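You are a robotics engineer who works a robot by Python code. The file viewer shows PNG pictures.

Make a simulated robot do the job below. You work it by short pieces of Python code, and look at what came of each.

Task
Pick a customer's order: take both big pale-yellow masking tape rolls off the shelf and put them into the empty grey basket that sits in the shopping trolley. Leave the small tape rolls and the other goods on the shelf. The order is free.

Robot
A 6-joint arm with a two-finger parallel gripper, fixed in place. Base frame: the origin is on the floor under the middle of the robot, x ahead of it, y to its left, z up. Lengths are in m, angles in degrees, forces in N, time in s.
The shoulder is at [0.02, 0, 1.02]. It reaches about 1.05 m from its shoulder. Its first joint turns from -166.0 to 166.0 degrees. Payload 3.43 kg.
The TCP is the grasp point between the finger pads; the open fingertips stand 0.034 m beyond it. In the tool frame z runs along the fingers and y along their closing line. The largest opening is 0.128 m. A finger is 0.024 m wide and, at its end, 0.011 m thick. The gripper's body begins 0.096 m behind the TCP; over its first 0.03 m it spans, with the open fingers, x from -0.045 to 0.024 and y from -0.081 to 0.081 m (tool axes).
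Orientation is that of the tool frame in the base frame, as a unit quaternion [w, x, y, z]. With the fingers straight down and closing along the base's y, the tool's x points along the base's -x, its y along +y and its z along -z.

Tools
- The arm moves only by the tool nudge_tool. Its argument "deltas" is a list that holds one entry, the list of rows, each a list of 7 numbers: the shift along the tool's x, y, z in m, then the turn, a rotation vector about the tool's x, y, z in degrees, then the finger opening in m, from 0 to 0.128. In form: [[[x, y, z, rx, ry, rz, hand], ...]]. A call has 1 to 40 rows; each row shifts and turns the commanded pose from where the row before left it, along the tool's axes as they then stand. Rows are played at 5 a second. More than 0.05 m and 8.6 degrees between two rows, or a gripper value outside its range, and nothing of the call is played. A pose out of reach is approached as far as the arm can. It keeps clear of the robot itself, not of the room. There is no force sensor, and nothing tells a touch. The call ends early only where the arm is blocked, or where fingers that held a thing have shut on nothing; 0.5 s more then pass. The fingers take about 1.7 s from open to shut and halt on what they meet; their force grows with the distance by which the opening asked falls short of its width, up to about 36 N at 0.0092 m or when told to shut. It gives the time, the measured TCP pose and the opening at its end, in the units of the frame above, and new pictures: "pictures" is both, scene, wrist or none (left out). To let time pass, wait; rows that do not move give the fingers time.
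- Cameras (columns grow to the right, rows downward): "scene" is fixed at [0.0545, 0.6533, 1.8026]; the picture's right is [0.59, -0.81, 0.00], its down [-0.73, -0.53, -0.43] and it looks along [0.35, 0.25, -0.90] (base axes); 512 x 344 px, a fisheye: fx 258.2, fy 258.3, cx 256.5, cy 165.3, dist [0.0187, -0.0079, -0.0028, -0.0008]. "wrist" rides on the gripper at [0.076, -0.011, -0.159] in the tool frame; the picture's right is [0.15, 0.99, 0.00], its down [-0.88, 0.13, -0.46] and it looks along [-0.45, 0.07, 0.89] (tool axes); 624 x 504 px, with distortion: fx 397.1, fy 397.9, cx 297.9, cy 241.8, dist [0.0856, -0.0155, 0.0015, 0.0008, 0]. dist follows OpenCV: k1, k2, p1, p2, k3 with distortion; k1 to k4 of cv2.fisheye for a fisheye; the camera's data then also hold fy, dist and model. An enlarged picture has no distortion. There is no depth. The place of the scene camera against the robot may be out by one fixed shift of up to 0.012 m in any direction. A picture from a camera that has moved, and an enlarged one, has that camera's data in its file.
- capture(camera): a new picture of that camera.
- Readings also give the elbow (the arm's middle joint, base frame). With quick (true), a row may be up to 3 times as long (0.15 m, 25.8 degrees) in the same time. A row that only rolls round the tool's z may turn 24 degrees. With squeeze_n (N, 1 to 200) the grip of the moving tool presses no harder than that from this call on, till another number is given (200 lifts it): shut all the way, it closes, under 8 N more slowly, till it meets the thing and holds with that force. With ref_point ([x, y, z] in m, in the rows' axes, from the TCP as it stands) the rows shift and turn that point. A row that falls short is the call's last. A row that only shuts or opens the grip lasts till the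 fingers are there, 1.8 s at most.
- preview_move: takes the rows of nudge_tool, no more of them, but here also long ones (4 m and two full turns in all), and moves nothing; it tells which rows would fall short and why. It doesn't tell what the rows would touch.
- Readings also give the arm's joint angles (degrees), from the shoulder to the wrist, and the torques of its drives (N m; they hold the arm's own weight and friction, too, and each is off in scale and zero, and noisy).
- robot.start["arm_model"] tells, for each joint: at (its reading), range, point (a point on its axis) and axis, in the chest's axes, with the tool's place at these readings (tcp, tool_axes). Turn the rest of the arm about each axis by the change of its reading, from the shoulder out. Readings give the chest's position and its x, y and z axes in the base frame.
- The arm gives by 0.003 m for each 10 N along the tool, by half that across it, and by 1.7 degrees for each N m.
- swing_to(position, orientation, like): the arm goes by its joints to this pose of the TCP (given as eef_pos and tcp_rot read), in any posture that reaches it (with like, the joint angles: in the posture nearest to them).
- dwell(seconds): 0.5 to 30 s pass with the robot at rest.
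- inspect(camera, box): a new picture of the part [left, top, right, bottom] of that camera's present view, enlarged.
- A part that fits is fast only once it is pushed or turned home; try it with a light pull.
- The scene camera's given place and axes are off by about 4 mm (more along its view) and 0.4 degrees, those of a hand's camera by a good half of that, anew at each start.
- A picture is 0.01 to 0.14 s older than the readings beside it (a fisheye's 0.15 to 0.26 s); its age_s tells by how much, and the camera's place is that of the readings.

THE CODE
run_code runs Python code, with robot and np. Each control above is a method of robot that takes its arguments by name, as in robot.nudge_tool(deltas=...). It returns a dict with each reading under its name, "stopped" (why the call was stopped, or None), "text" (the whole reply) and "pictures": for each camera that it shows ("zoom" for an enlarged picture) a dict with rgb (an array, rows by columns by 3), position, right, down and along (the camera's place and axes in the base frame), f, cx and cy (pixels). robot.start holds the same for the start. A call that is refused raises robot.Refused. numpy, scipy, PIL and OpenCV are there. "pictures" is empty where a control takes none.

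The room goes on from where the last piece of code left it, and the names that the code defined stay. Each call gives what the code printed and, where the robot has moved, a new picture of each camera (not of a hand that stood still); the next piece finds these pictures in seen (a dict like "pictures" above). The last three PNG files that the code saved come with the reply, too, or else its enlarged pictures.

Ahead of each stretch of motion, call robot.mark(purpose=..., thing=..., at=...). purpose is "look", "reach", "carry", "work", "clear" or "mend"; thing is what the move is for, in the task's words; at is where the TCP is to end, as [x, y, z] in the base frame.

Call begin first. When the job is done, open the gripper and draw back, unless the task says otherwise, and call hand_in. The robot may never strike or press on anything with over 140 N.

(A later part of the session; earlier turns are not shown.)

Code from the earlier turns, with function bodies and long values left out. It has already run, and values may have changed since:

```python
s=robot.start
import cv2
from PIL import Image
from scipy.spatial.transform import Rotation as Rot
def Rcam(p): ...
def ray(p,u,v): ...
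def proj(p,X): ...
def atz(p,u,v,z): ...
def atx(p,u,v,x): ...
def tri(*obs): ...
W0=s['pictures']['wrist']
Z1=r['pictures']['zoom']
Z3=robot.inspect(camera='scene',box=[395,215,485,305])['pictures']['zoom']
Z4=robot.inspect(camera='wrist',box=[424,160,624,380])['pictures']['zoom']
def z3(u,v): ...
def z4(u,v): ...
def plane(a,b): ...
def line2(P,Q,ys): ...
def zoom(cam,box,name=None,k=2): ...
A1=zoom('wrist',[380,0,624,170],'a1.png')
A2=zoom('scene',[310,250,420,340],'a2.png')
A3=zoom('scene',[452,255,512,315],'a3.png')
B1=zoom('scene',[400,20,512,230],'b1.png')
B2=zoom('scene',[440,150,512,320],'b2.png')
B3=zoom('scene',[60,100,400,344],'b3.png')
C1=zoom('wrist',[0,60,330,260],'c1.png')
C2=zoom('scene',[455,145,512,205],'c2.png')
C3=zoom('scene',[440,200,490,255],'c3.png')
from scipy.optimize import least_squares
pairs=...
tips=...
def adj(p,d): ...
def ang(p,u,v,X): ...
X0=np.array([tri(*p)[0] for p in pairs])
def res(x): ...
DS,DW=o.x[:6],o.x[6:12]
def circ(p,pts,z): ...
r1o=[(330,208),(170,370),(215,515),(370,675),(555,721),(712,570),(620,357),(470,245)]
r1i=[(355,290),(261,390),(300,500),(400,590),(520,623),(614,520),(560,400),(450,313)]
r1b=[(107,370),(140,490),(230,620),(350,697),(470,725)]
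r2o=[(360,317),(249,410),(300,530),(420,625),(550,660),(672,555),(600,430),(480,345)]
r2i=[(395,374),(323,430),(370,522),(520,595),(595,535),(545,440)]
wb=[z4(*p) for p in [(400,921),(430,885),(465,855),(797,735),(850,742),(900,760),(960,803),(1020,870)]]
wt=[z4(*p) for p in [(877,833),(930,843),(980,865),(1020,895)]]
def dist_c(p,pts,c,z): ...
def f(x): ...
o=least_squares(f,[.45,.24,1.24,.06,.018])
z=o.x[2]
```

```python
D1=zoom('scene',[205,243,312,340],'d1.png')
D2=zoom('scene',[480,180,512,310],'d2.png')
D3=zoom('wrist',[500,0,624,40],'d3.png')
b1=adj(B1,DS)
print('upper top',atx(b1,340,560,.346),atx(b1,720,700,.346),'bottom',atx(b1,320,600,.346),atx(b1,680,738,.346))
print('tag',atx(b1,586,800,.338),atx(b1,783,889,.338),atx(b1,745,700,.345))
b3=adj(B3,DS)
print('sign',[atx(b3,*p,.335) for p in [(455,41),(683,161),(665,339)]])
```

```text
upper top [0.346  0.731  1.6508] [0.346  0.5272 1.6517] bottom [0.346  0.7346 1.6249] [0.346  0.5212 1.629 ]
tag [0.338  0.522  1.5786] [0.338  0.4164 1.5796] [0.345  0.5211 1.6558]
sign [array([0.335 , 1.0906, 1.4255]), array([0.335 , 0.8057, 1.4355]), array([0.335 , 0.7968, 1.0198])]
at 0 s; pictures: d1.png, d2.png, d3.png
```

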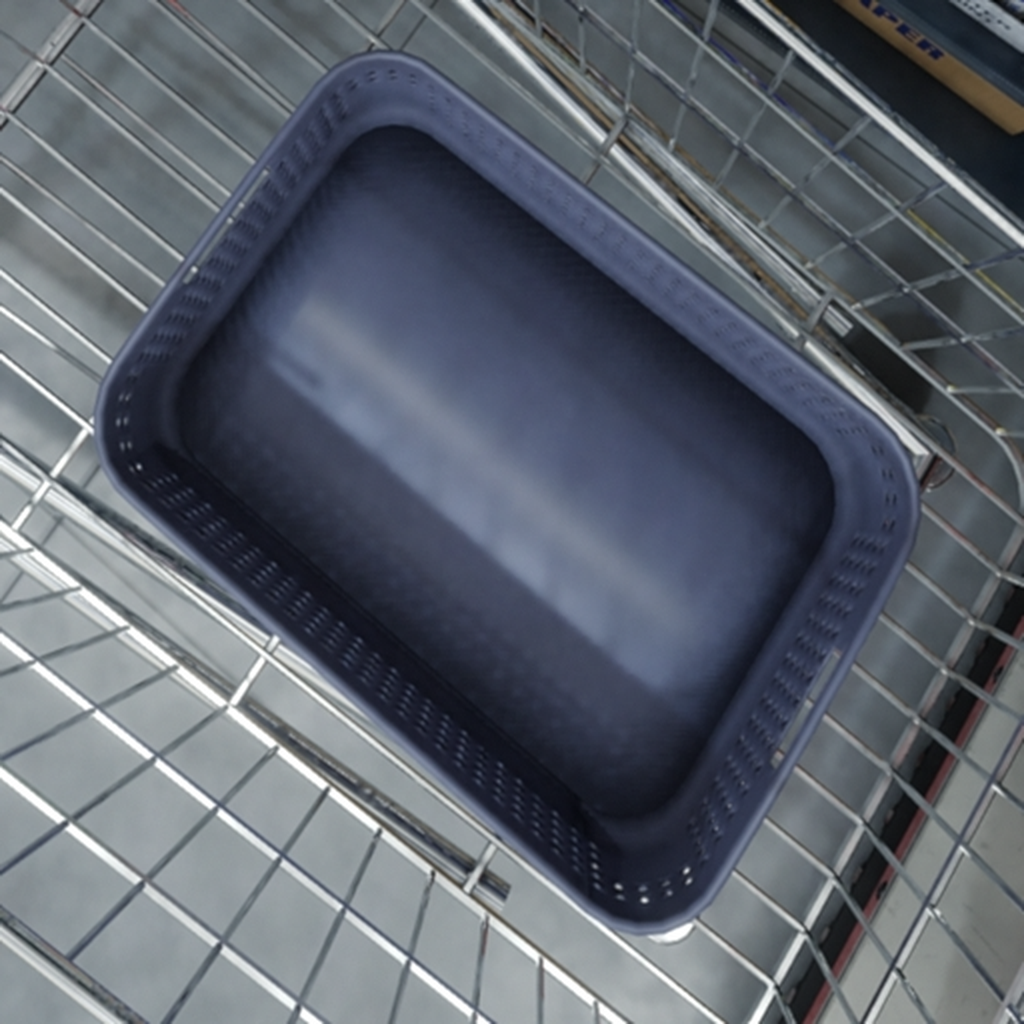

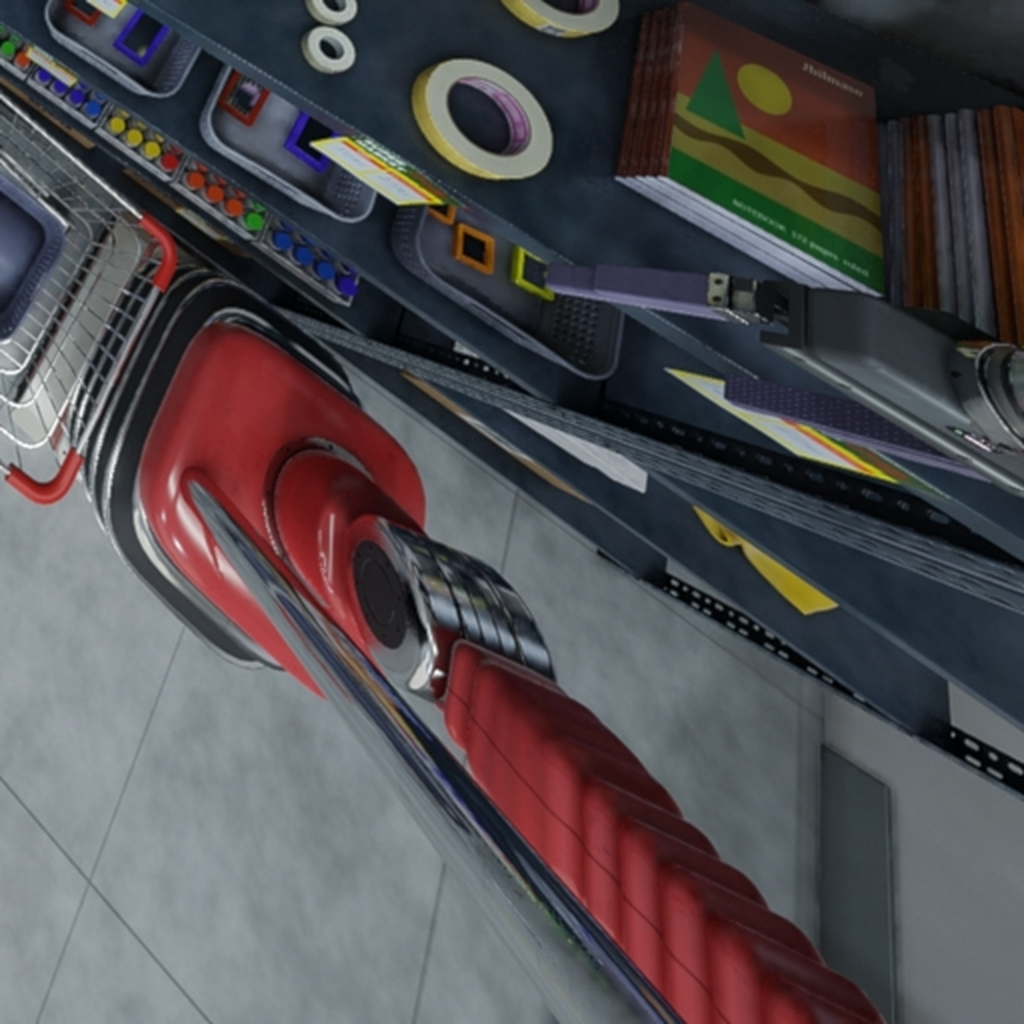

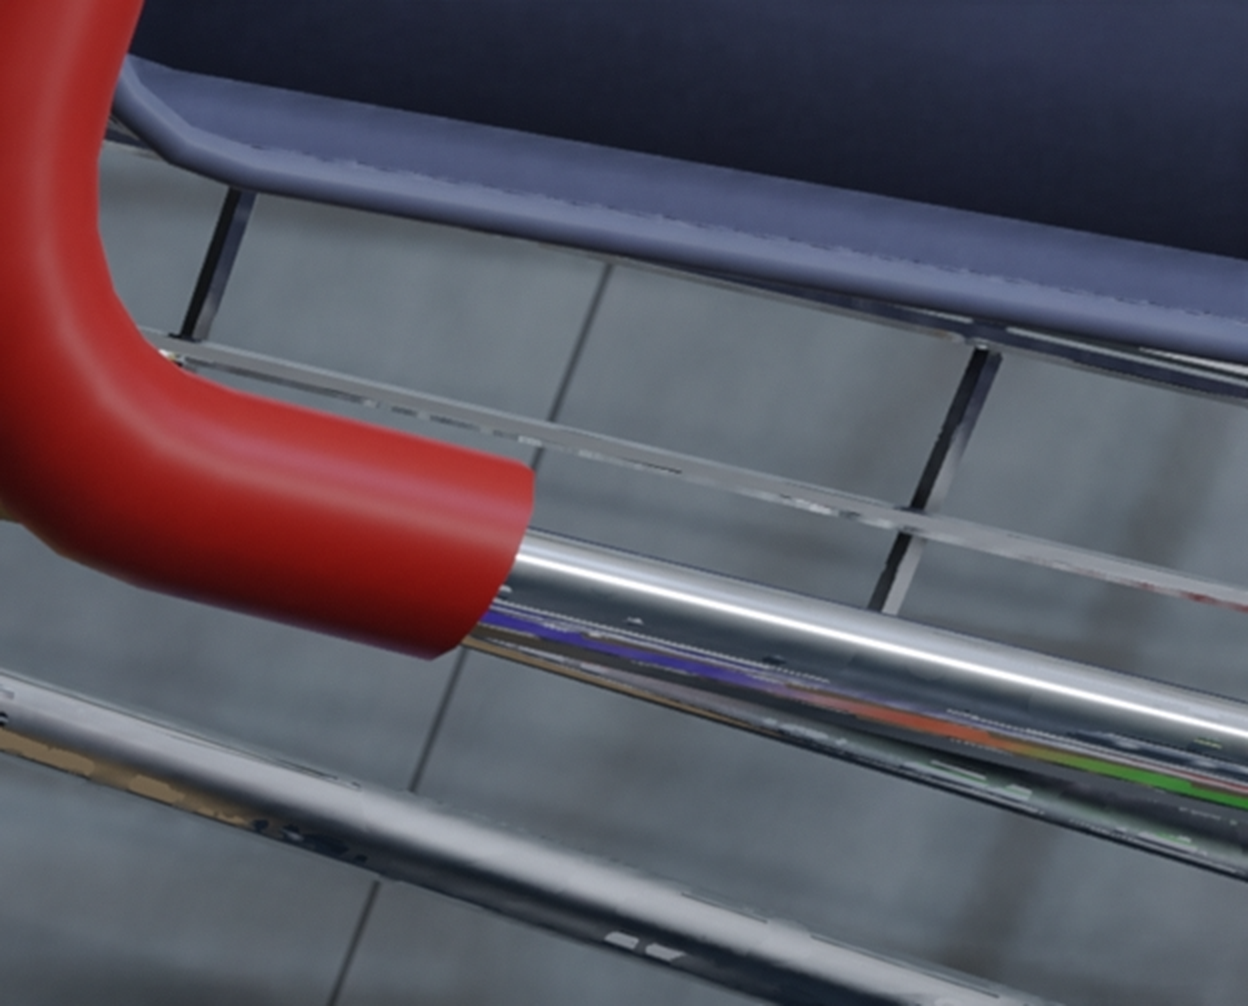

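```python
d1=adj(D1,DS);d3=adj(D3,DW)
print(tri((d1,828,298),(d3,190,348)));print(tri((d1,627,118),(d3,918,520)))
for p in [(885,425),(905,450),(918,490)]: print(tri((d1,*p),(d3,165,160)))
for z in (.55,.6,.65):
    print(z,'rim',[atz(d1,*p,z)[:2] for p in [(430,65),(870,410),(912,550),(712,895),(600,920),(112,485),(105,375),(325,75)]])
    print('   wrist',[atz(d3,*p,z)[:2] for p in [(112,108),(165,160),(240,188),(1240,362)]])
for z in (.47,.5,.53):
    print(z,'floor',[atz(d1,*p,z)[:2] for p in [(430,135),(810,435),(830,525),(680,790),(580,800),(190,450),(185,380),(345,148)]])
print('trolley rim',[atz(b3,*p,.86) for p in [(822,580),(838,650),(750,828),(682,848)]],[atz(b3,*p,.93) for p in [(515,315),(300,548)]])
```

```text
(array([0.1601, 0.5086, 0.5134]), [0.01068586624015367, 0.010685866240153705])
(array([0.1694, 0.656 , 0.5149]), [0.013015360981073353, 0.0130153609810733])
(array([0.1304, 0.4615, 0.5759]), [0.00017732963383972617, 0.00017732963383968971])
(array([0.1292, 0.4514, 0.5962]), [0.003811270649140262, 0.003811270649140272])
(array([0.1241, 0.4417, 0.6138]), [0.011504936151371506, 0.01150493615137146])
0.55 rim [array([0.1345, 0.7688]), array([0.1335, 0.4678]), array([0.0903, 0.4147]), array([-0.0976,  0.4168]), array([-0.1392,  0.4561]), array([-0.1386,  0.7773]), array([-0.1005,  0.8152]), array([0.094 , 0.8147])]
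   wrist [array([0.1208, 0.4606]), array([0.1269, 0.4728]), array([0.129 , 0.4875]), array([0.1283, 0.6754])]
0.6 rim [array([0.1313, 0.7643]), array([0.1304, 0.4754]), array([0.0889, 0.4244]), array([-0.0915,  0.4264]), array([-0.1314,  0.4641]), array([-0.1308,  0.7724]), array([-0.0942,  0.8088]), array([0.0924, 0.8084])]
   wrist [array([0.1276, 0.4394]), array([0.1334, 0.4509]), array([0.1354, 0.4648]), array([0.1348, 0.6422])]
0.65 rim [array([0.1282, 0.7598]), array([0.1273, 0.4829]), array([0.0875, 0.4341]), array([-0.0854,  0.436 ]), array([-0.1236,  0.4722]), array([-0.123 ,  0.7676]), array([-0.088 ,  0.8025]), array([0.0909, 0.802 ])]
   wrist [array([0.1345, 0.4182]), array([0.1399, 0.429 ]), array([0.1418, 0.4421]), array([0.1412, 0.609 ])]
0.47 floor [array([0.1071, 0.7515]), array([0.1071, 0.4768]), array([0.0755, 0.4432]), array([-0.0788,  0.4414]), array([-0.1147,  0.4824]), array([-0.1108,  0.7604]), array([-0.0847,  0.7859]), array([0.0705, 0.7888])]
0.5 floor [array([0.1059, 0.7493]), array([0.1059, 0.4808]), array([0.0751, 0.448 ]), array([-0.0758,  0.4462]), array([-0.1108,  0.4864]), array([-0.1071,  0.758 ]), array([-0.0816,  0.783 ]), array([0.0701, 0.7858])]
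0.53 floor [array([0.1047, 0.7472]), array([0.1048, 0.4849]), array([0.0746, 0.4528]), array([-0.0728,  0.4511]), array([-0.107 ,  0.4903]), array([-0.1033,  0.7557]), array([-0.0784,  0.7801]), array([0.0698, 0.7828])]
trolley rim [array([0.1997, 0.3869, 0.86  ]), array([0.129, 0.323, 0.86 ]), array([-0.1274,  0.3256,  0.86  ]), array([-0.1992,  0.3887,  0.86  ])] [array([0.2438, 1.0619, 0.93  ]), array([-0.2425,  1.0673,  0.93  ])]
at 0 s; pictures: none, as the robot has not moved
```

```python
ZS=1.249
z1=adj(Z1,DS);b2=adj(B2,DS)
print('notebook bottom corners',atz(b2,648,240,ZS),atz(b2,668,90,ZS),'top',[atz(b2,695,241,ZS+h) for h in(.04,.05,.06)])
print('stack base',atz(z1,150,137,ZS),'top',[atz(z1,198,112,ZS+h) for h in(.06,.07,.08)])
print('small',atz(z1,90,238,ZS+.012),atz(z1,92,197,ZS+.012))
def q2R(q): return Rot.from_quat([q[1],q[2],q[3],q[0]])
RD=Rot.from_matrix(np.diag([-1.,1,-1]))
def ori(yaw,tilt): return Rot.from_euler('z',yaw,degrees=True)*Rot.from_euler('y',-tilt,degrees=True)*RD
print(ori(0,25).as_matrix())
from scipy.interpolate import PchipInterpolator
st={'p':np.array(s['eef_pos']),'R':q2R(s['tcp_rot']),'w':.128,'yt':(0,0)}
def plan(wps,v=.04,a=7.,ease=(2,3)):
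    # wps: [x,y,z,yaw,tilt,width]; smooth curve through them
    K=np.array([np.r_[st['p'],st['yt'],st['w']]]+[list(w) for w in wps],float)
    def cost(A): d=np.diff(A,axis=0);return np.maximum(np.linalg.norm(d[:,:3],axis=1)/v,np.hypot(d[:,3],d[:,4])/a)+1e-6
    t=np.r_[0,np.cumsum(cost(K))];c=PchipInterpolator(t,K);tt=np.linspace(0,t[-1],1000);L=np.r_[0,np.cumsum(cost(c(tt)))]
    n=1
    while True:
        i=np.arange(n);sp=np.minimum(1,np.minimum((i+1)/(ease[0]+1),(n-i)/(ease[1]+1)))
        if sp.sum()>=L[-1]:break
        n+=1
    Q=c(np.interp(np.cumsum(sp)/sp.sum()*L[-1],L,tt))
    p,R=st['p'],st['R'];rows=[]
    for q in Q:
        R2=ori(q[3],q[4]);rows.append([float(x) for x in np.r_[R.inv().apply(q[:3]-p),(R.inv()*R2).as_rotvec(degrees=True),np.clip(q[5],0,.128)]]);p,R=q[:3],R2
    return rows,Q
def upd(r):
    st['p']=np.array(r['eef_pos']);st['R']=q2R(r['tcp_rot']);print(r['text']);print('stopped',r['stopped'])
def go(wps,pictures='none',**k):
    rows,Q=plan(wps,**k);r=robot.nudge_tool(deltas=[rows],pictures=pictures);upd(r);st['w']=Q[-1,5];st['yt']=tuple(Q[-1,3:5])
    print('err',st['p']-Q[-1,:3],(st['R']*ori(*st['yt']).inv()).as_rotvec(degrees=True));return r
def grasp_tcp(c,zs,yaw,tilt,side,clear=.003):
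    # side -1: right wall. finger centre line crosses the wall's side point 12 mm above the board
    R=ori(yaw,tilt).as_matrix();t=np.radians(tilt)
    wall=np.r_[c,zs+.012]+side*.0485*R[:,1]
    ztip=zs+clear+.012*np.sin(t)
    tip=wall+R[:,2]*((wall[2]-ztip)/np.cos(t))
    return tip-.034*R[:,2]
G1=grasp_tcp([.431,.2635],ZS,12,25,-1);print(G1)
P1=G1+[-.008,-.002,.033]
w1=[[.335,.125,1.308,3,9,.105],[*P1,12,25,.056]]
rows,Q=plan(w1,v=.03,a=5);print(Q)
for q in Q:
    R=ori(q[3],q[4]).as_matrix();w=q[:3]-.251*R[:,2];print(w,np.hypot(w[0]-.346,w[2]-1.627),q[:3]+.034*R[:,2])
print(robot.preview_move(deltas=[rows])['text'])
```

```text
notebook bottom corners [0.4574 0.1309 1.249 ] [0.6673 0.1363 1.249 ] top [array([0.4552, 0.1308, 1.289 ]), array([0.4474, 0.1411, 1.299 ]), array([0.4396, 0.1514, 1.309 ])]
stack base [0.6102 0.392  1.249 ] top [array([0.6233, 0.3818, 1.309 ]), array([0.6117, 0.3874, 1.319 ]), array([0.6001, 0.393 , 1.329 ])]
small [0.409  0.4157 1.261 ] [0.4641 0.4321 1.261 ]
[[-0.9063  0.      0.4226]
 [ 0.      1.      0.    ]
 [-0.4226  0.     -0.9063]]
[0.4288 0.2135 1.2879]
[[ 0.3222  0.0996  1.2874  0.4323  1.5254  0.1243]
 [ 0.3261  0.1089  1.2975  1.3665  4.5554  0.1167]
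 [ 0.335   0.1251  1.308   3.0077  9.0185  0.1049]
 [ 0.3486  0.144   1.3132  4.9447 13.3619  0.0927]
 [ 0.3675  0.1643  1.3172  7.055  17.46    0.0806]
 [ 0.3882  0.1837  1.3197  9.0828 20.8684  0.0699]
 [ 0.4044  0.1977  1.3206 10.5552 23.059   0.0627]
 [ 0.4153  0.2069  1.3209 11.5209 24.3781  0.0582]
 [ 0.4208  0.2115  1.3209 12.     25.      0.056 ]]
[0.3155 0.0995 1.5383] 0.09376890061856459 [0.3231 0.0996 1.2534]
[0.3062 0.1084 1.5477] 0.08874661482388002 [0.3288 0.1089 1.2636]
[0.2958 0.123  1.5559] 0.08704603527287594 [0.3404 0.1254 1.2744]
[0.2908 0.139  1.5574] 0.08883333351803879 [0.3564 0.1446 1.2801]
[0.2927 0.1551 1.5567] 0.08823152406507699 [0.3776 0.1656 1.2848]
[0.2999 0.1696 1.5542] 0.08615480261615023 [0.4002 0.1856 1.2879]
[0.3077 0.1797 1.5515] 0.08461126460082898 [0.4175 0.2002 1.2893]
[0.3138 0.1862 1.5495] 0.08394530372271855 [0.4291 0.2097 1.2899]
[0.3171 0.1894 1.5484] 0.08378694575684457 [0.4349 0.2144 1.2901]
every row is in reach
at 0 s; pictures: scene, wrist
```

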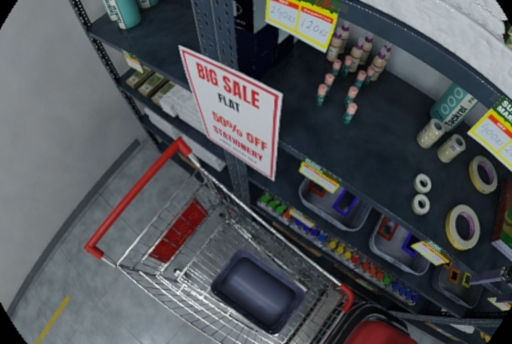

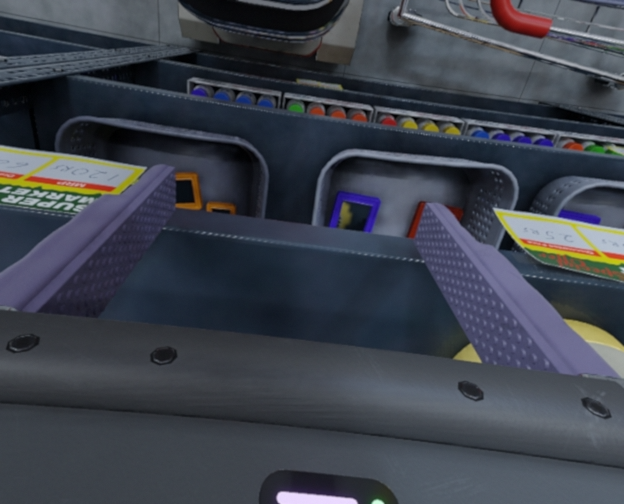

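```python
for i,box in enumerate(([470,60,512,260],[490,20,512,330],[505,100,512,240])):
    E=zoom('scene',box)
    im=E['rgb'].copy()
    for y in np.arange(-.1,.55,.05):
        for z in (1.579,1.627):
            u,v=proj(adj(E,DS),[[.34,y,z]])[0]
            if abs(u)<3000 and abs(v)<3000:
                cv2.circle(im,(int(u),int(v)),3,(255,0,0),-1);cv2.putText(im,'%.2f'%y,(int(u),int(v)),0,.4,(255,255,255))
    print(E['f'],E['cx'],E['cy'],E['along'])
    Image.fromarray(im).save(f'e{i}.png')
```

```text
793.4 -574.5 544.7 [ 0.3451  0.2527 -0.9039]
238.8 512.1 512.1 [ 0.3451  0.2527 -0.9039]
1192.4 -1270.9 474.5 [ 0.3451  0.2527 -0.9039]
at 0 s; pictures: e0.png, e1.png, e2.png
```

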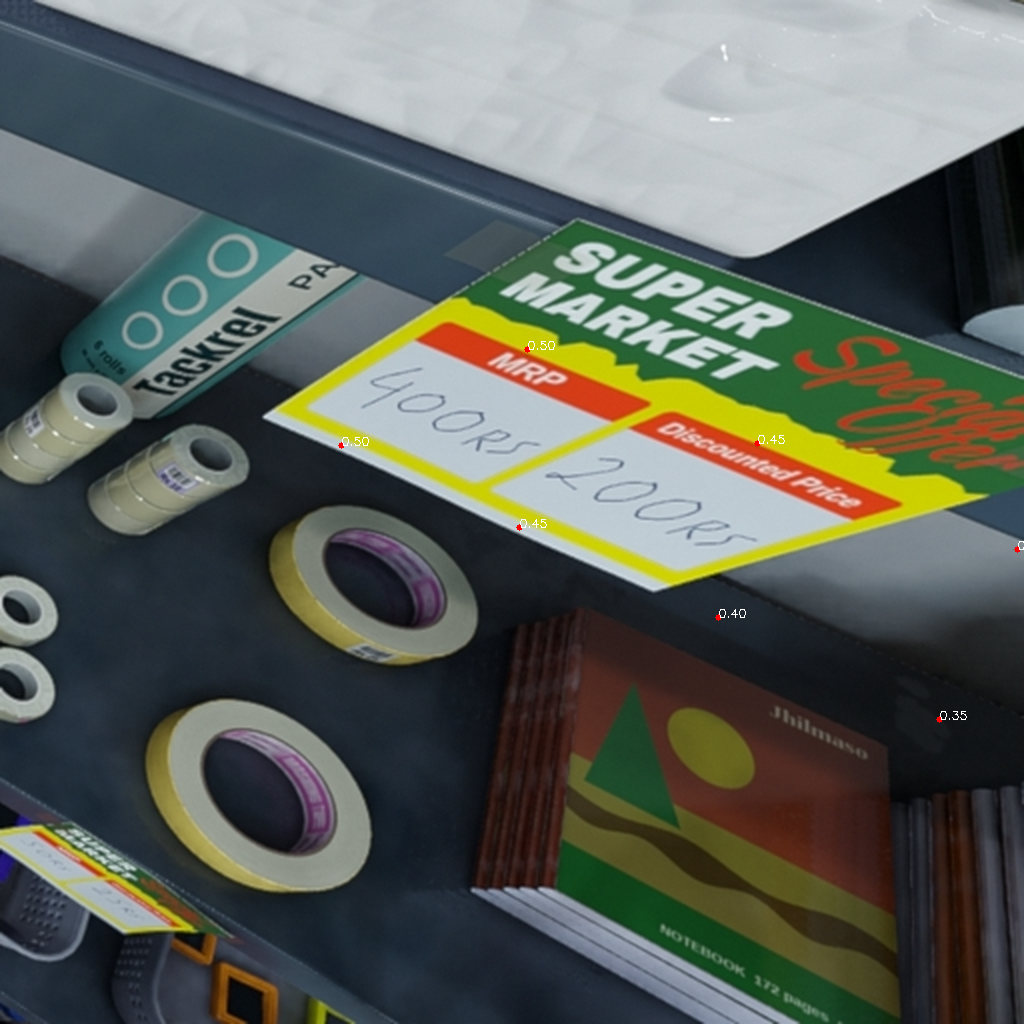

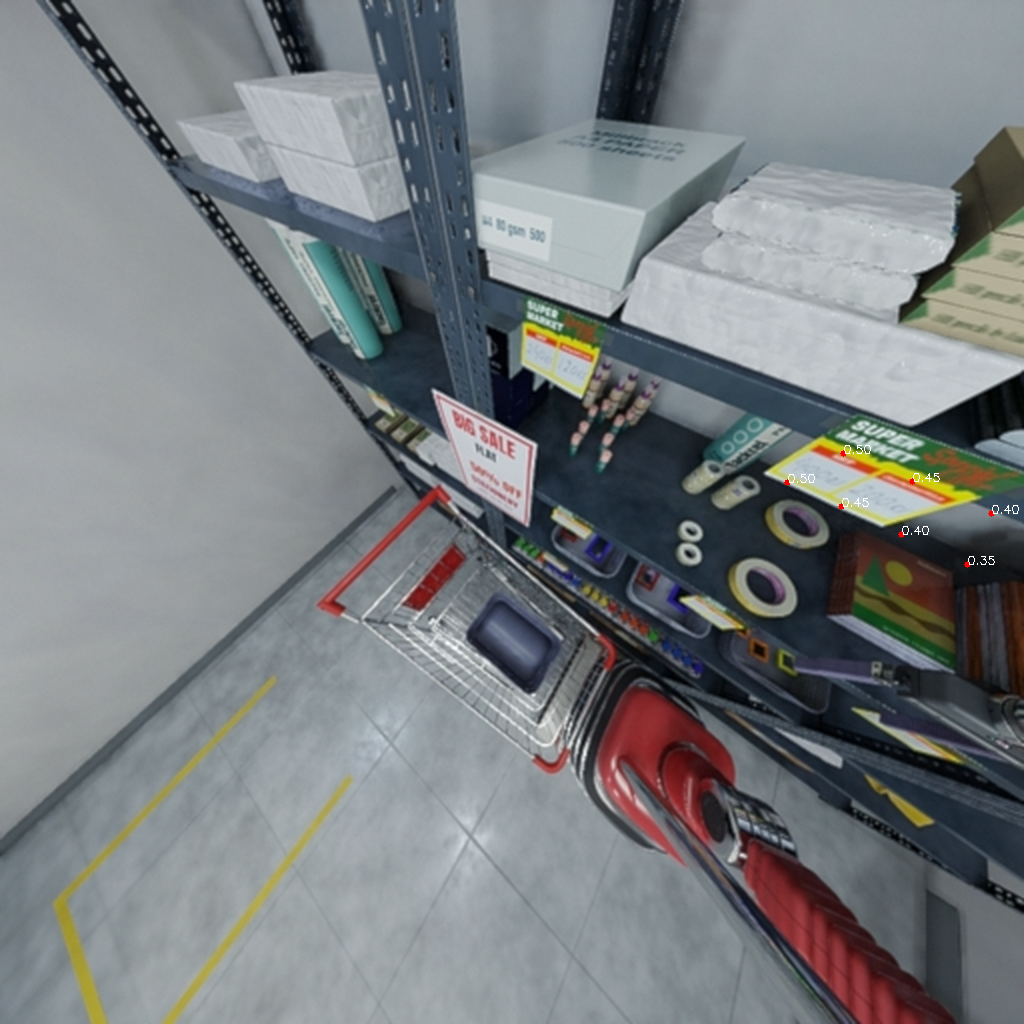

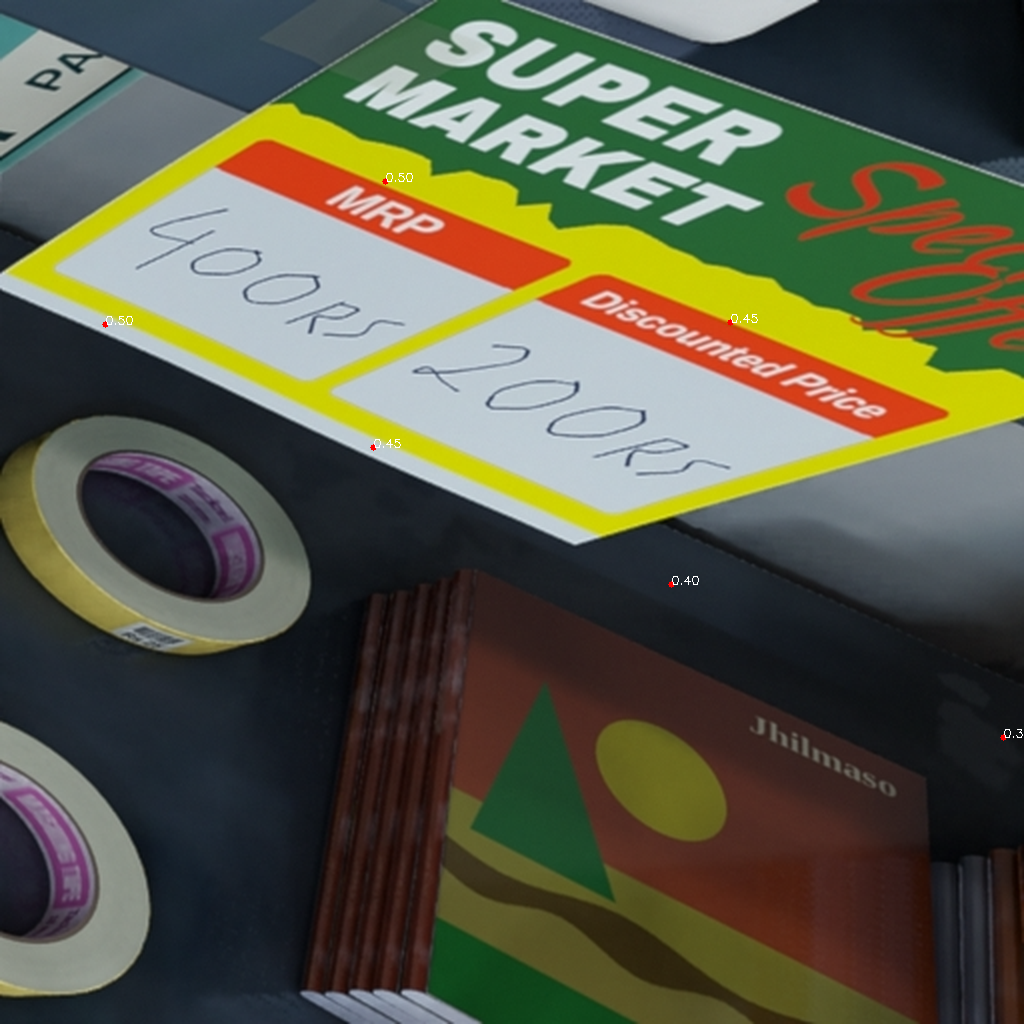

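```python
Y1,T1=22,28
G1=grasp_tcp([.431,.2635],ZS,Y1,T1,+1);print(G1)
P1=G1+[-.008,-.004,.031]
w1=[[.327,.13,1.305,4,10,.11],[.365,.22,1.317,13,21,.078],[*P1,Y1,T1,.056]]
rows,Q=plan(w1,v=.035,a=6)
for q in Q:
    R=ori(q[3],q[4]).as_matrix();w=q[:3]-.251*R[:,2];print(w,round(np.hypot(w[0]-.338,w[2]-1.579),3),q[:3]+.034*R[:,2])
pv=robot.preview_move(deltas=[rows])['text'];print(pv)
if 'every row' in pv:
    robot.mark(purpose='reach',thing='front big masking tape roll',at=[float(x) for x in G1])
    ra=go(w1,v=.035,a=6)
    F1=zoom('wrist',[60,60,460,380],'f1.png')
    F2=zoom('scene',[430,160,512,290],'f2.png')
```

```text
[0.3997 0.3032 1.2877]
[0.3134 0.0996 1.5377] 0.048 [0.3223 0.0997 1.2528]
[0.2995 0.1097 1.5456] 0.051 [0.326  0.1106 1.2618]
[0.2823 0.1288 1.5525] 0.062 [0.3336 0.1326 1.2722]
[0.2754 0.1536 1.5542] 0.067 [0.3473 0.1627 1.2786]
[0.276  0.1776 1.5537] 0.067 [0.363  0.193  1.2828]
[0.2774 0.2007 1.5512] 0.067 [0.3774 0.2241 1.2853]
[0.2782 0.223  1.5471] 0.068 [0.3899 0.2562 1.287 ]
[0.2799 0.2392 1.5438] 0.068 [0.3985 0.2806 1.288 ]
[0.2815 0.2498 1.5415] 0.068 [0.4039 0.2969 1.2885]
[0.2824 0.255  1.5403] 0.068 [0.4065 0.3051 1.2886]
every row is in reach
t: 3.1
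eef_pos: [0.3917, 0.2987, 1.3207]
tcp_rot: [0.238, -0.183, 0.953, 0.047]
gripper_width: 0.0579
joint angles: [-44.2, -8.5, 0.0, 86.4, -10.6, 76.1, 22.5]
joint torques: [-0.36, -9.09, -0.32, -10.32, -0.23, -0.51, 0.01]
elbow: [0.0049, -0.0122, 1.4197]
joints allow a turn about the tool's z of: [150.0, -190.0]
chest position: [0.0004, 0.0005, 1.019]
chest axes: [[1.0, 0.0, -0.0001], [0.0, 1.0, 0.0], [0.0001, 0.0, 1.0]]
stopped None
err [ 0.     -0.0005  0.002 ] [ 0.1581 -0.0135 -0.2248]
at 3 s; pictures: scene, wrist, f1.png, f2.png
```

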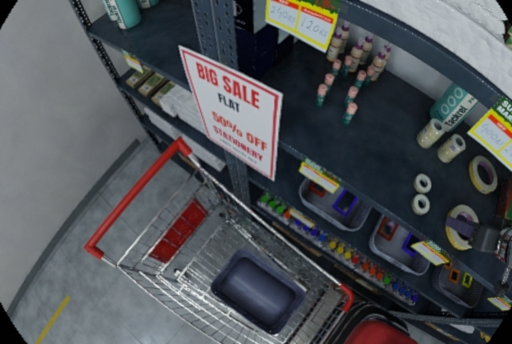

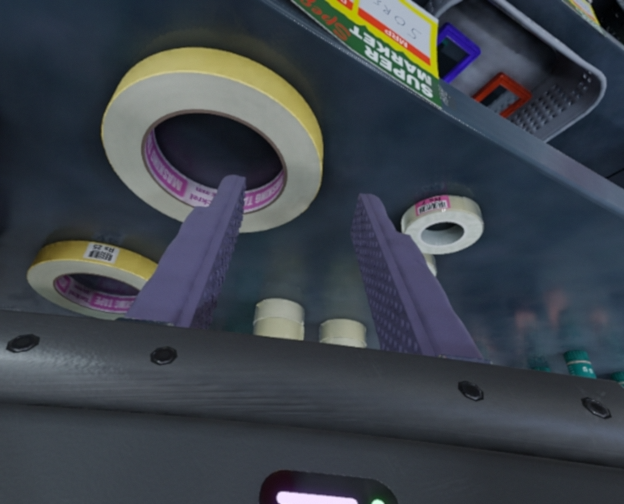

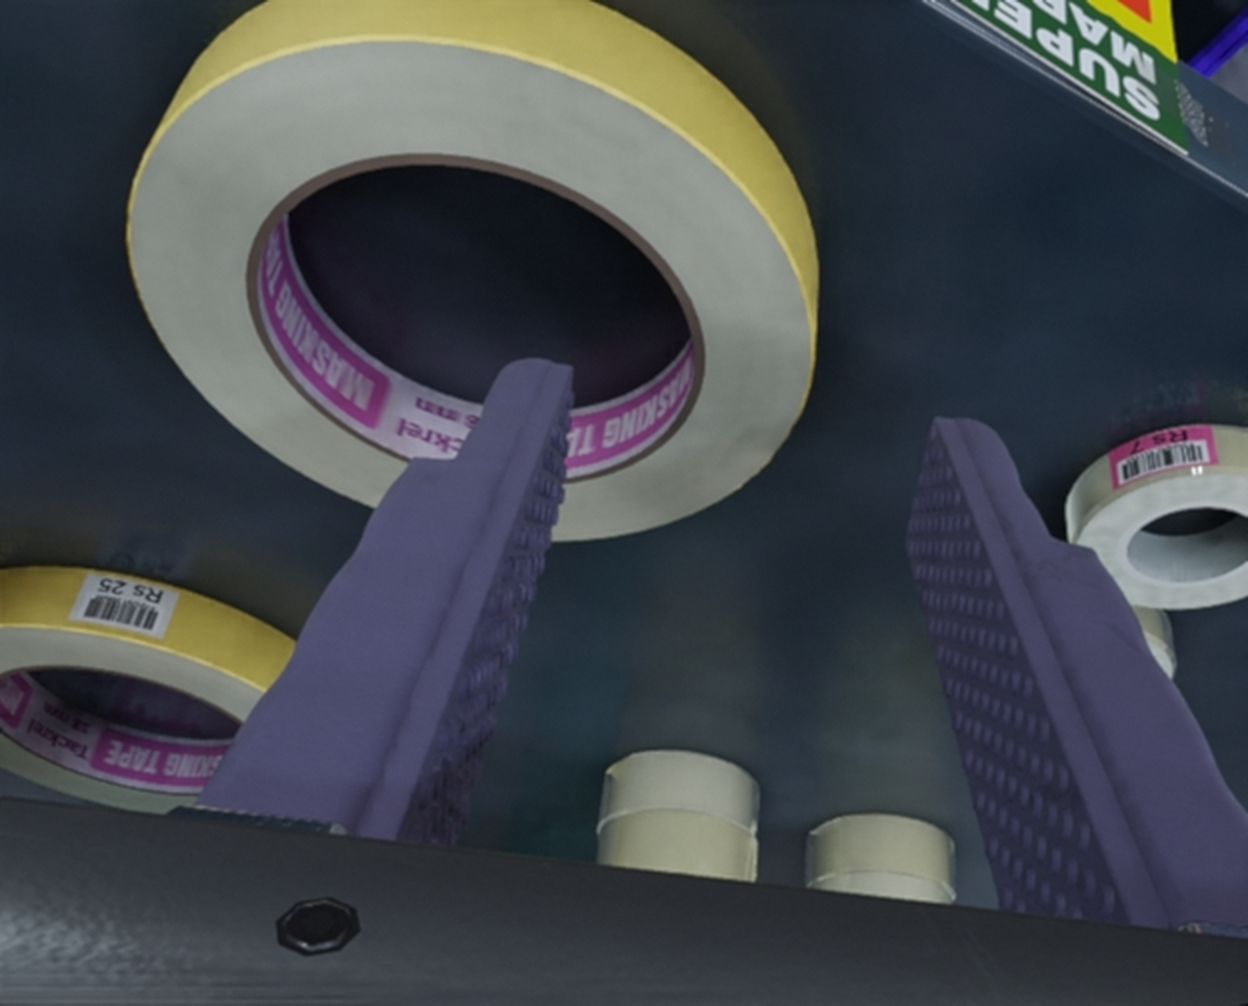

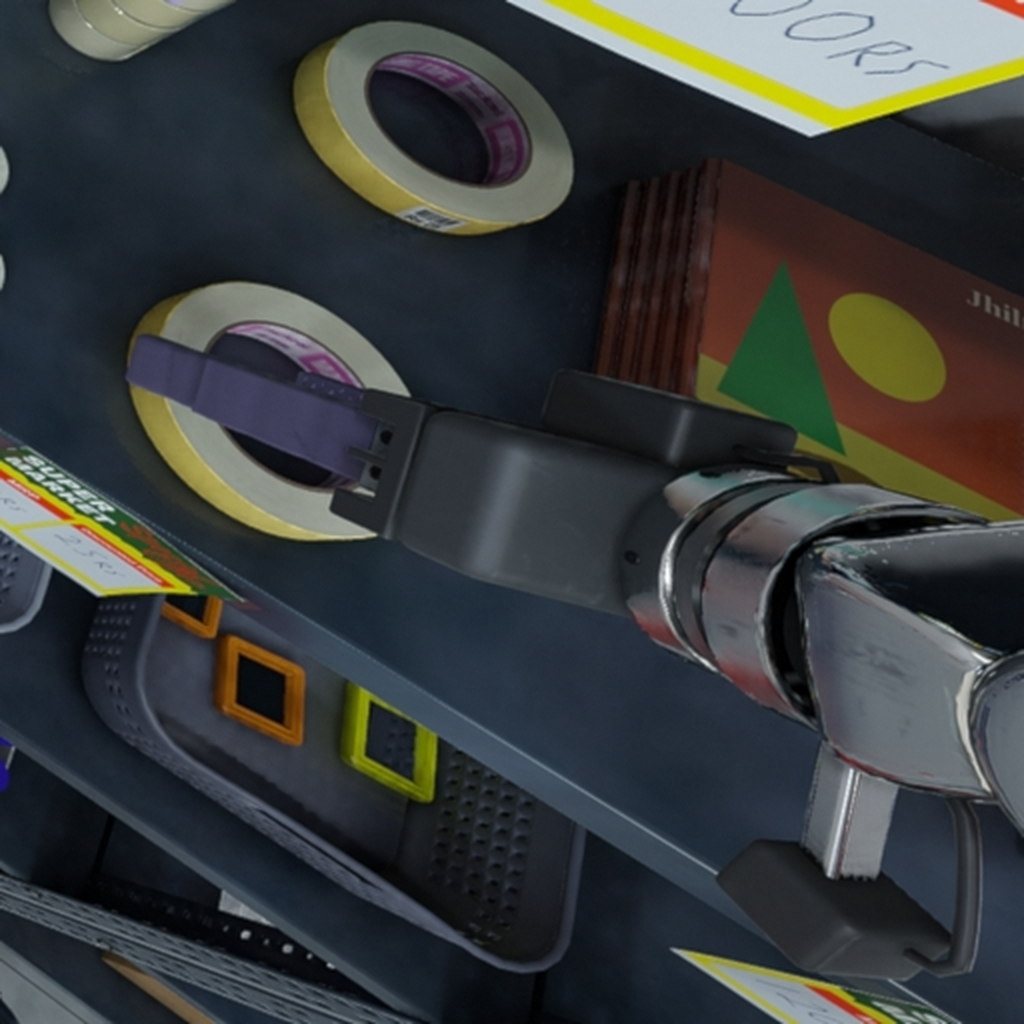

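```python
F3=zoom('scene',[465,170,512,310],'f3.png')
fo=[(370,42),(230,78),(150,153),(130,240),(175,375),(290,470),(600,538),(740,487),(812,370),(790,250),(700,150),(550,72)]
fi=[(420,165),(330,183),(262,260),(290,365),(390,450),(620,458),(694,360),(650,262),(540,188)]
for z in (1.260,1.263,1.266,1.269,1.272):
    print(z,circ(F1,fo,z),circ(F1,fi,z),'scene',circ(adj(C3,DS),r1o,z))
p,R=st['p'],st['R']
for X,uv in [([.012,-.029,.034],(572,367)),([.012,.029,.034],(934,418)),([-.012,.029,.034],(907,545))]:
    o,d=ray(F1,*uv);o=R.inv().apply(o-p);d=R.inv().apply(d)
    print(proj(F1,p+R.apply(X)),uv,o+d*(.034-o[2])/d[2])
print(o)
p0,R0=np.array(s['eef_pos']),q2R(s['tcp_rot'])
for P,uv in [(C1,(645,528)),(C1,(647,690)),(Z4,z4(303,200)[1:]),(Z4,z4(257,378)[1:])]:
    o,d=ray(P,*uv);o=R0.inv().apply(o-p0);d=R0.inv().apply(d);print(o+d*(.034-o[2])/d[2])
print(o)
print('roll2 label',tri((F1,162,638),(adj(C2,DS),412,628)),tri((F1,68,618),(adj(C2,DS),495,660)))
print('tag',tri((F1,1187,152),(adj(Z3,DS),*z3(268,276)[1:])))
print('tip in scene',proj(adj(F2,DS),p+R.apply([[.012,.04,.034],[-.012,.04,.034]])))
im=F3['rgb'].copy()
for zz in(-.096,-.126,-.181,-.251):
    u,v=proj(adj(F3,DS),p+R.apply([0,0,zz]))[0];cv2.circle(im,(int(u),int(v)),4,(255,0,0),-1);print(u,v)
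Image.fromarray(im).save('f3.png')
```

```text
1.26 (array([0.4372, 0.2647]), np.float64(0.1235), np.float64(0.00059)) (array([0.4366, 0.2645]), np.float64(0.079), np.float64(0.00037)) scene (array([0.4354, 0.2586]), np.float64(0.1198), np.float64(0.00068))
1.263 (array([0.4341, 0.2641]), np.float64(0.1213), np.float64(0.00058)) (array([0.4334, 0.264 ]), np.float64(0.0776), np.float64(0.00037)) scene (array([0.4333, 0.2608]), np.float64(0.1192), np.float64(0.00067))
1.266 (array([0.4309, 0.2636]), np.float64(0.1191), np.float64(0.00057)) (array([0.4302, 0.2635]), np.float64(0.0761), np.float64(0.00036)) scene (array([0.4312, 0.263 ]), np.float64(0.1185), np.float64(0.00067))
1.269 (array([0.4277, 0.263 ]), np.float64(0.1168), np.float64(0.00056)) (array([0.427 , 0.2629]), np.float64(0.0747), np.float64(0.00035)) scene (array([0.4291, 0.2652]), np.float64(0.1178), np.float64(0.00066))
1.272 (array([0.4245, 0.2625]), np.float64(0.1146), np.float64(0.00055)) (array([0.4238, 0.2624]), np.float64(0.0733), np.float64(0.00035)) scene (array([0.427 , 0.2674]), np.float64(0.1172), np.float64(0.00066))
[[566.7776 367.6923]] (572, 367) [ 0.0122 -0.0282  0.034 ]
[[922.3711 417.8474]] (934, 418) [0.0122 0.0309 0.034 ]
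[[892.7727 548.7793]] (907, 545) [-0.0109  0.0313  0.034 ]
[ 0.0786 -0.0109 -0.1607]
[ 0.0107 -0.0651  0.034 ]
[-0.012  -0.0647  0.034 ]
[0.0107 0.0644 0.034 ]
[-0.0116  0.0643  0.034 ]
[ 0.0769 -0.0125 -0.1611]
roll2 label (array([0.5819, 0.2299, 1.2623]), [7.275593890380169e-05, 7.275593890398161e-05]) (array([0.5857, 0.2076, 1.2623]), [8.91762526252925e-05, 8.917625262530467e-05])
tag (array([0.344 , 0.3493, 1.2501]), [0.0009892416339838202, 0.0009892416339835955])
tip in scene [[132.9002 389.8335]
 [147.5871 340.5353]]
626.7930413639925 189.1474432200242
678.6124555601594 208.99443191027743
802.4325240340547 256.4178838490599
1053.7286965056958 352.6650601306763
at 3 s; pictures: f3.png
```

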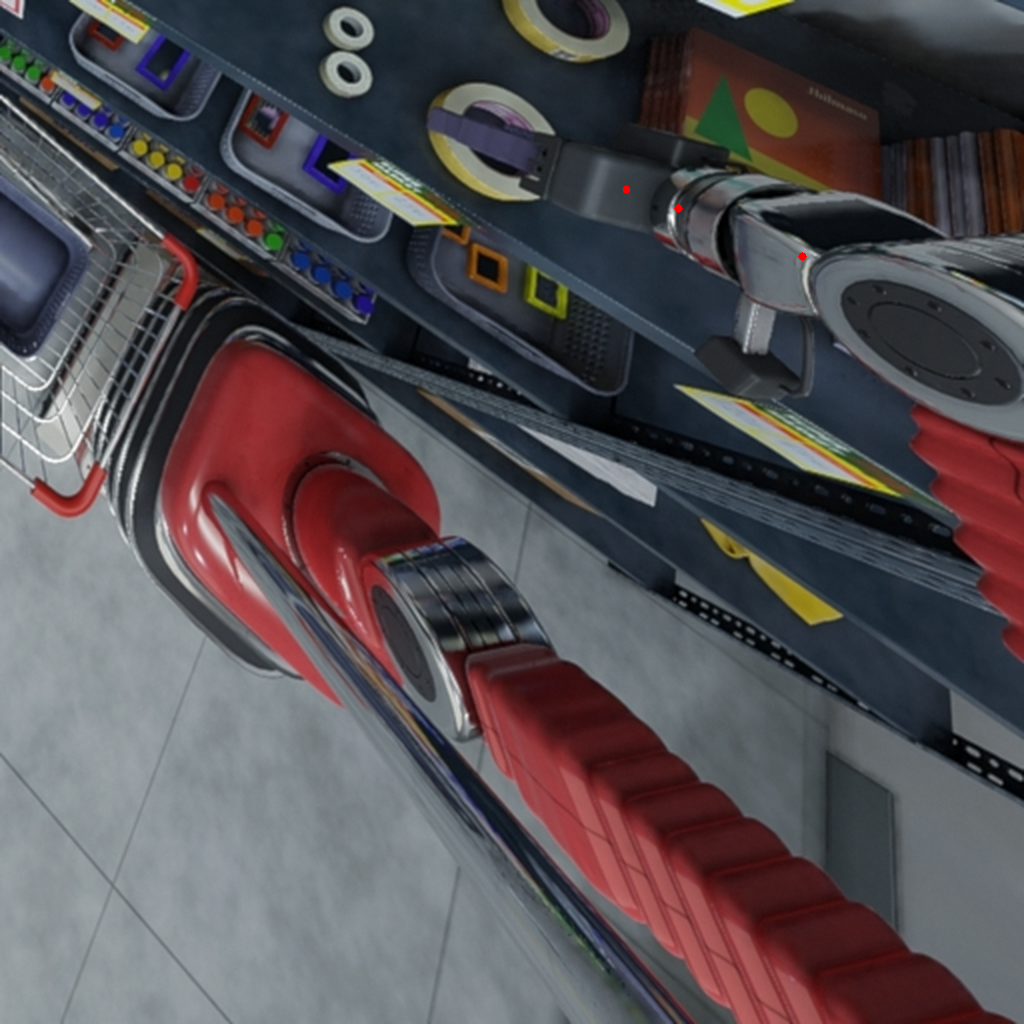

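```python
ZS=1.248
G1=grasp_tcp([.431,.2636],ZS,Y1,T1,+1)-ori(Y1,T1).apply([0,.001,0])
robot.mark(purpose='reach',thing='front big masking tape roll',at=[float(x) for x in G1])
rows,Q=plan([[*G1,Y1,T1,.05]],v=.016,ease=(1,2))
rows.append([0,0,0,0,0,0,0.])
print(np.array(rows))
rb=robot.nudge_tool(deltas=[rows],pictures='none');upd(rb);st['w']=0.;print(G1)
H1=zoom('wrist',[40,20,440,360],'h1.png')
H2=zoom('scene',[430,190,500,265],'h2.png')
```

```text
[[ 0.0016  0.      0.0069  0.0194  0.0717 -0.265   0.0548]
 [ 0.0032  0.0001  0.0137  0.     -0.      0.      0.0524]
 [ 0.0021  0.0001  0.0092  0.      0.      0.      0.0508]
 [ 0.0011  0.      0.0046  0.      0.      0.      0.05  ]
 [ 0.      0.      0.      0.      0.      0.      0.    ]]
t: 5.1
eef_pos: [0.4005, 0.3022, 1.2856]
tcp_rot: [0.237, -0.186, 0.953, 0.046]
gripper_width: 0.0234
joint angles: [-43.5, -8.6, 0.0, 91.6, -10.4, 71.1, 22.5]
joint torques: [0.06, -9.21, -0.3, -11.04, -0.14, -0.7, -0.07]
elbow: [0.0053, -0.0141, 1.419]
joints allow a turn about the tool's z of: [150.0, -190.0]
chest position: [0.0004, 0.0005, 1.019]
chest axes: [[1.0, 0.0, -0.0001], [0.0, 1.0, 0.0], [0.0001, 0.0, 1.0]]
stopped None
[0.4001 0.3023 1.2867]
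at 5 s; pictures: scene, wrist, h1.png, h2.png
```

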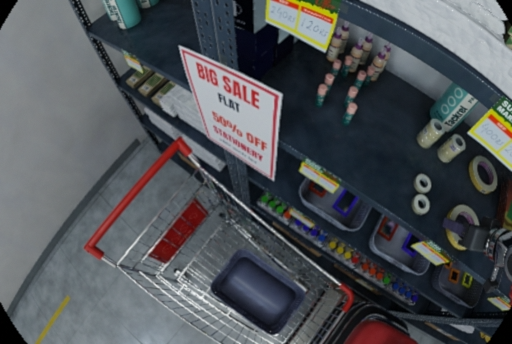

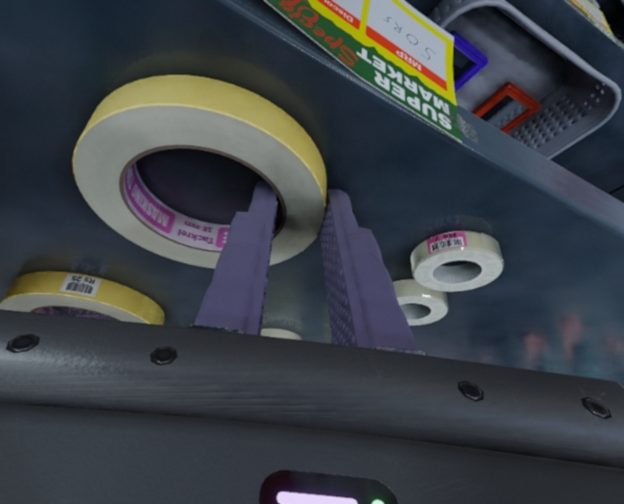

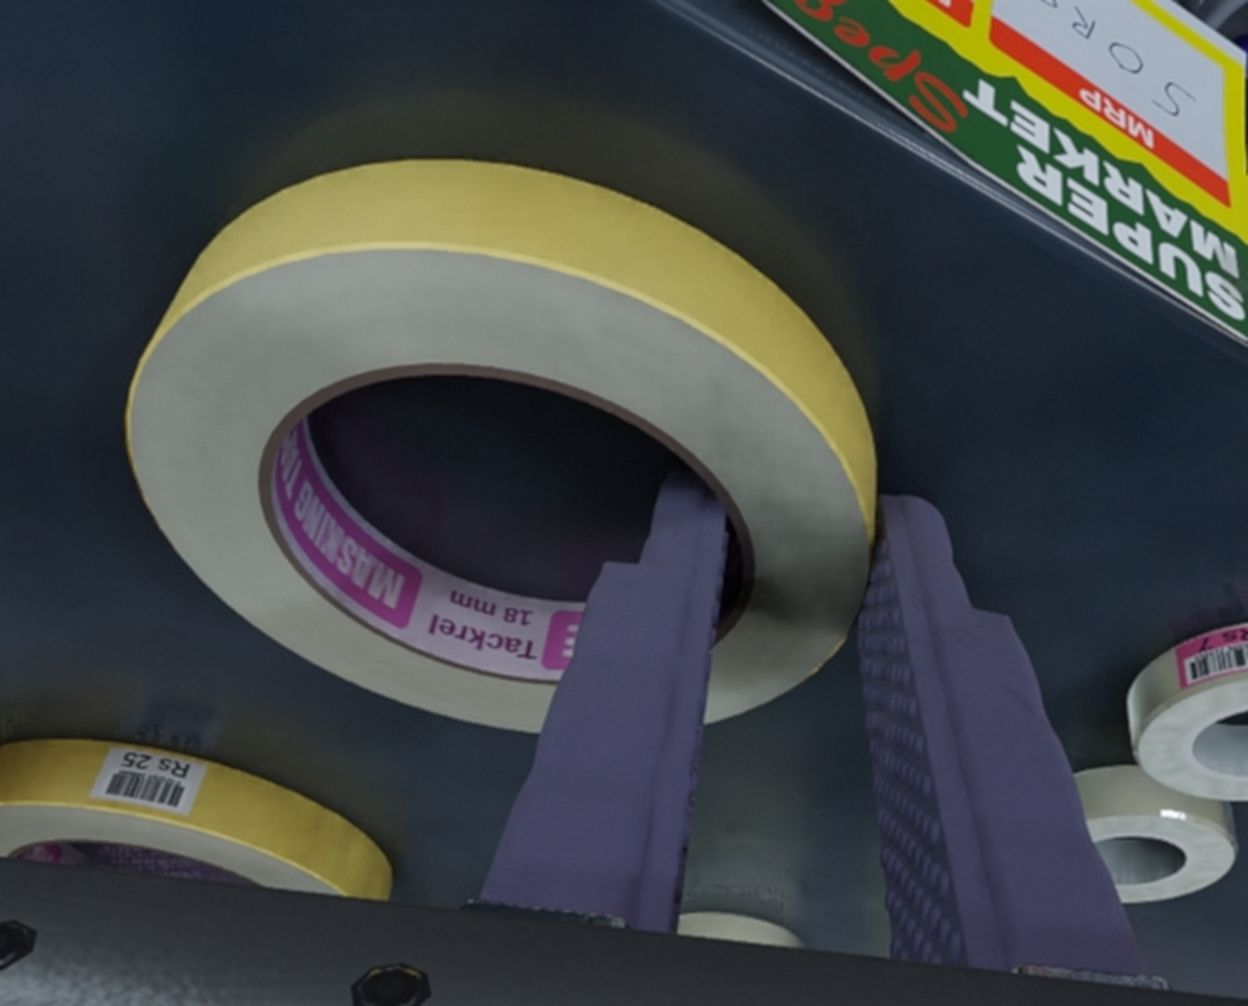

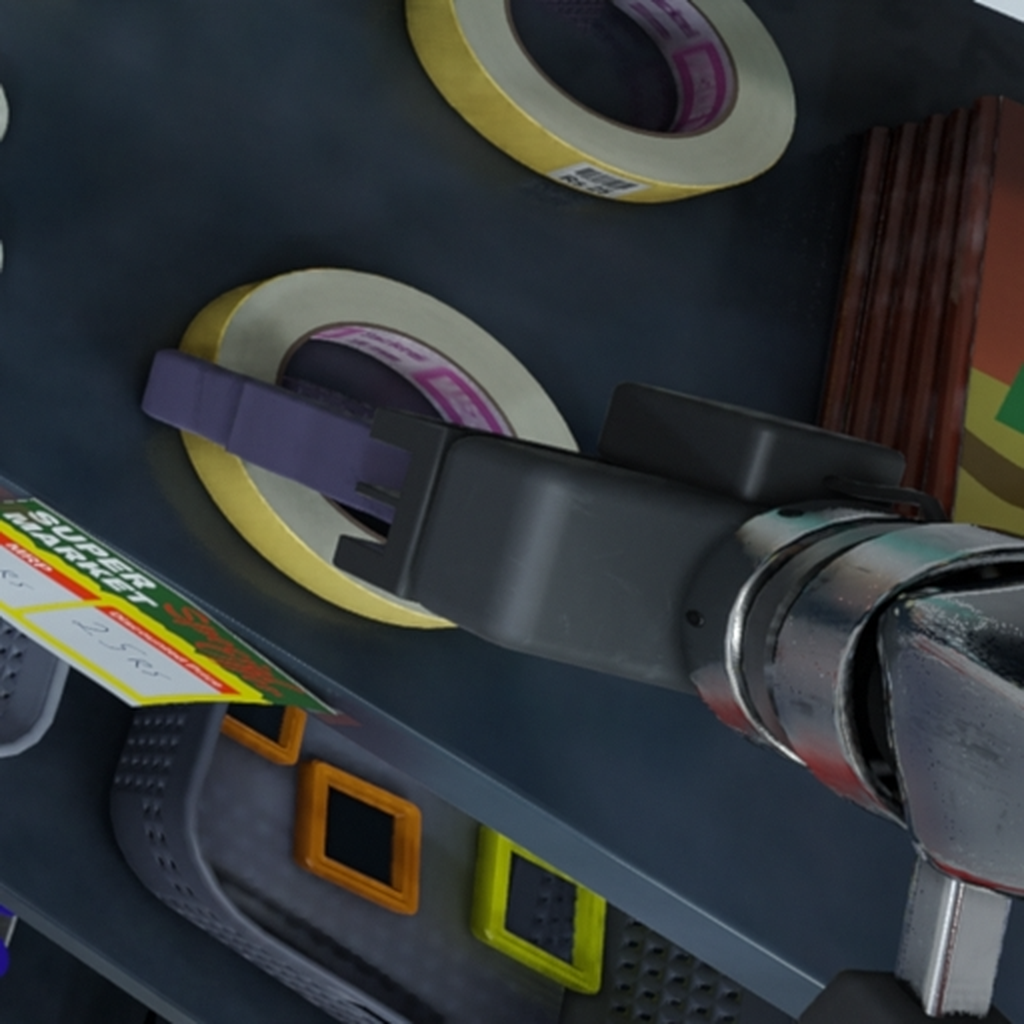

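```python
grip1=dict(p=st['p'].copy(),R=st['R'])
w2=[[.393,.303,1.311,Y1,T1,0],[.30,.345,1.322,35,T1,0],[.17,.45,1.29,58,T1,0],[.04,.56,1.13,80,T1,0],[-.012,.585,.92,90,T1,0],[-.016,.585,.72,90,T1,0]]
rows,Q=plan(w2,v=.042,ease=(3,3));print(Q)
pv=robot.preview_move(deltas=[rows])['text'];print(pv)
if 'every row' in pv:
    robot.mark(purpose='carry',thing='front big masking tape roll to the grey basket',at=[-.016,.585,.54])
    rc=go(w2,v=.042,ease=(3,3))
    I1=zoom('wrist',[0,0,624,400],'i1.png')
    I2=zoom('scene',[190,200,400,344],'i2.png')
```

```text
[[ 0.3988  0.3023  1.2959 22.     28.      0.    ]
 [ 0.3891  0.3038  1.3128 22.1585 28.      0.    ]
 [ 0.3604  0.3147  1.3185 25.6185 28.      0.    ]
 [ 0.3229  0.3326  1.3215 31.3769 28.      0.    ]
 [ 0.2867  0.3533  1.3216 37.1373 28.      0.    ]
 [ 0.2532  0.3778  1.3173 42.8725 28.      0.    ]
 [ 0.222   0.4043  1.3095 48.5598 28.      0.    ]
 [ 0.1918  0.4311  1.2991 54.1119 28.      0.    ]
 [ 0.1618  0.4569  1.2859 59.4116 28.      0.    ]
 [ 0.1341  0.481   1.2662 64.0935 28.      0.    ]
 [ 0.1092  0.5033  1.2413 68.2421 28.      0.    ]
 [ 0.0865  0.5235  1.2128 72.0087 28.      0.    ]
 [ 0.0659  0.5413  1.1812 75.4736 28.      0.    ]
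 [ 0.0474  0.5554  1.1466 78.6639 28.      0.    ]
 [ 0.0317  0.5645  1.1091 81.5705 28.      0.    ]
 [ 0.0179  0.5716  1.0704 84.2633 28.      0.    ]
 [ 0.0062  0.5774  1.0308 86.6267 28.      0.    ]
 [-0.0033  0.5817  0.9904 88.5098 28.      0.    ]
 [-0.0098  0.5844  0.9493 89.714  28.      0.    ]
 [-0.0124  0.585   0.9077 90.     28.      0.    ]
 [-0.0138  0.585   0.866  90.     28.      0.    ]
 [-0.0148  0.585   0.8243 90.     28.      0.    ]
 [-0.0156  0.585   0.7826 90.     28.      0.    ]
 [-0.0159  0.585   0.7513 90.     28.      0.    ]
 [-0.016   0.585   0.7304 90.     28.      0.    ]
 [-0.016   0.585   0.72   90.     28.      0.    ]]
would fall short: row 17, 18, 19, 20, 21, 22, 23, 24, 25, 26 (row 17: the arm would meet the robot's body; short by 0.031 m and 2.0 degrees; no clear posture reaches the last pose from here; it does with the tool turned by [-15.0, 0.0, 0.0] degrees about the base axes)
at 5 s; pictures: scene, wrist
```

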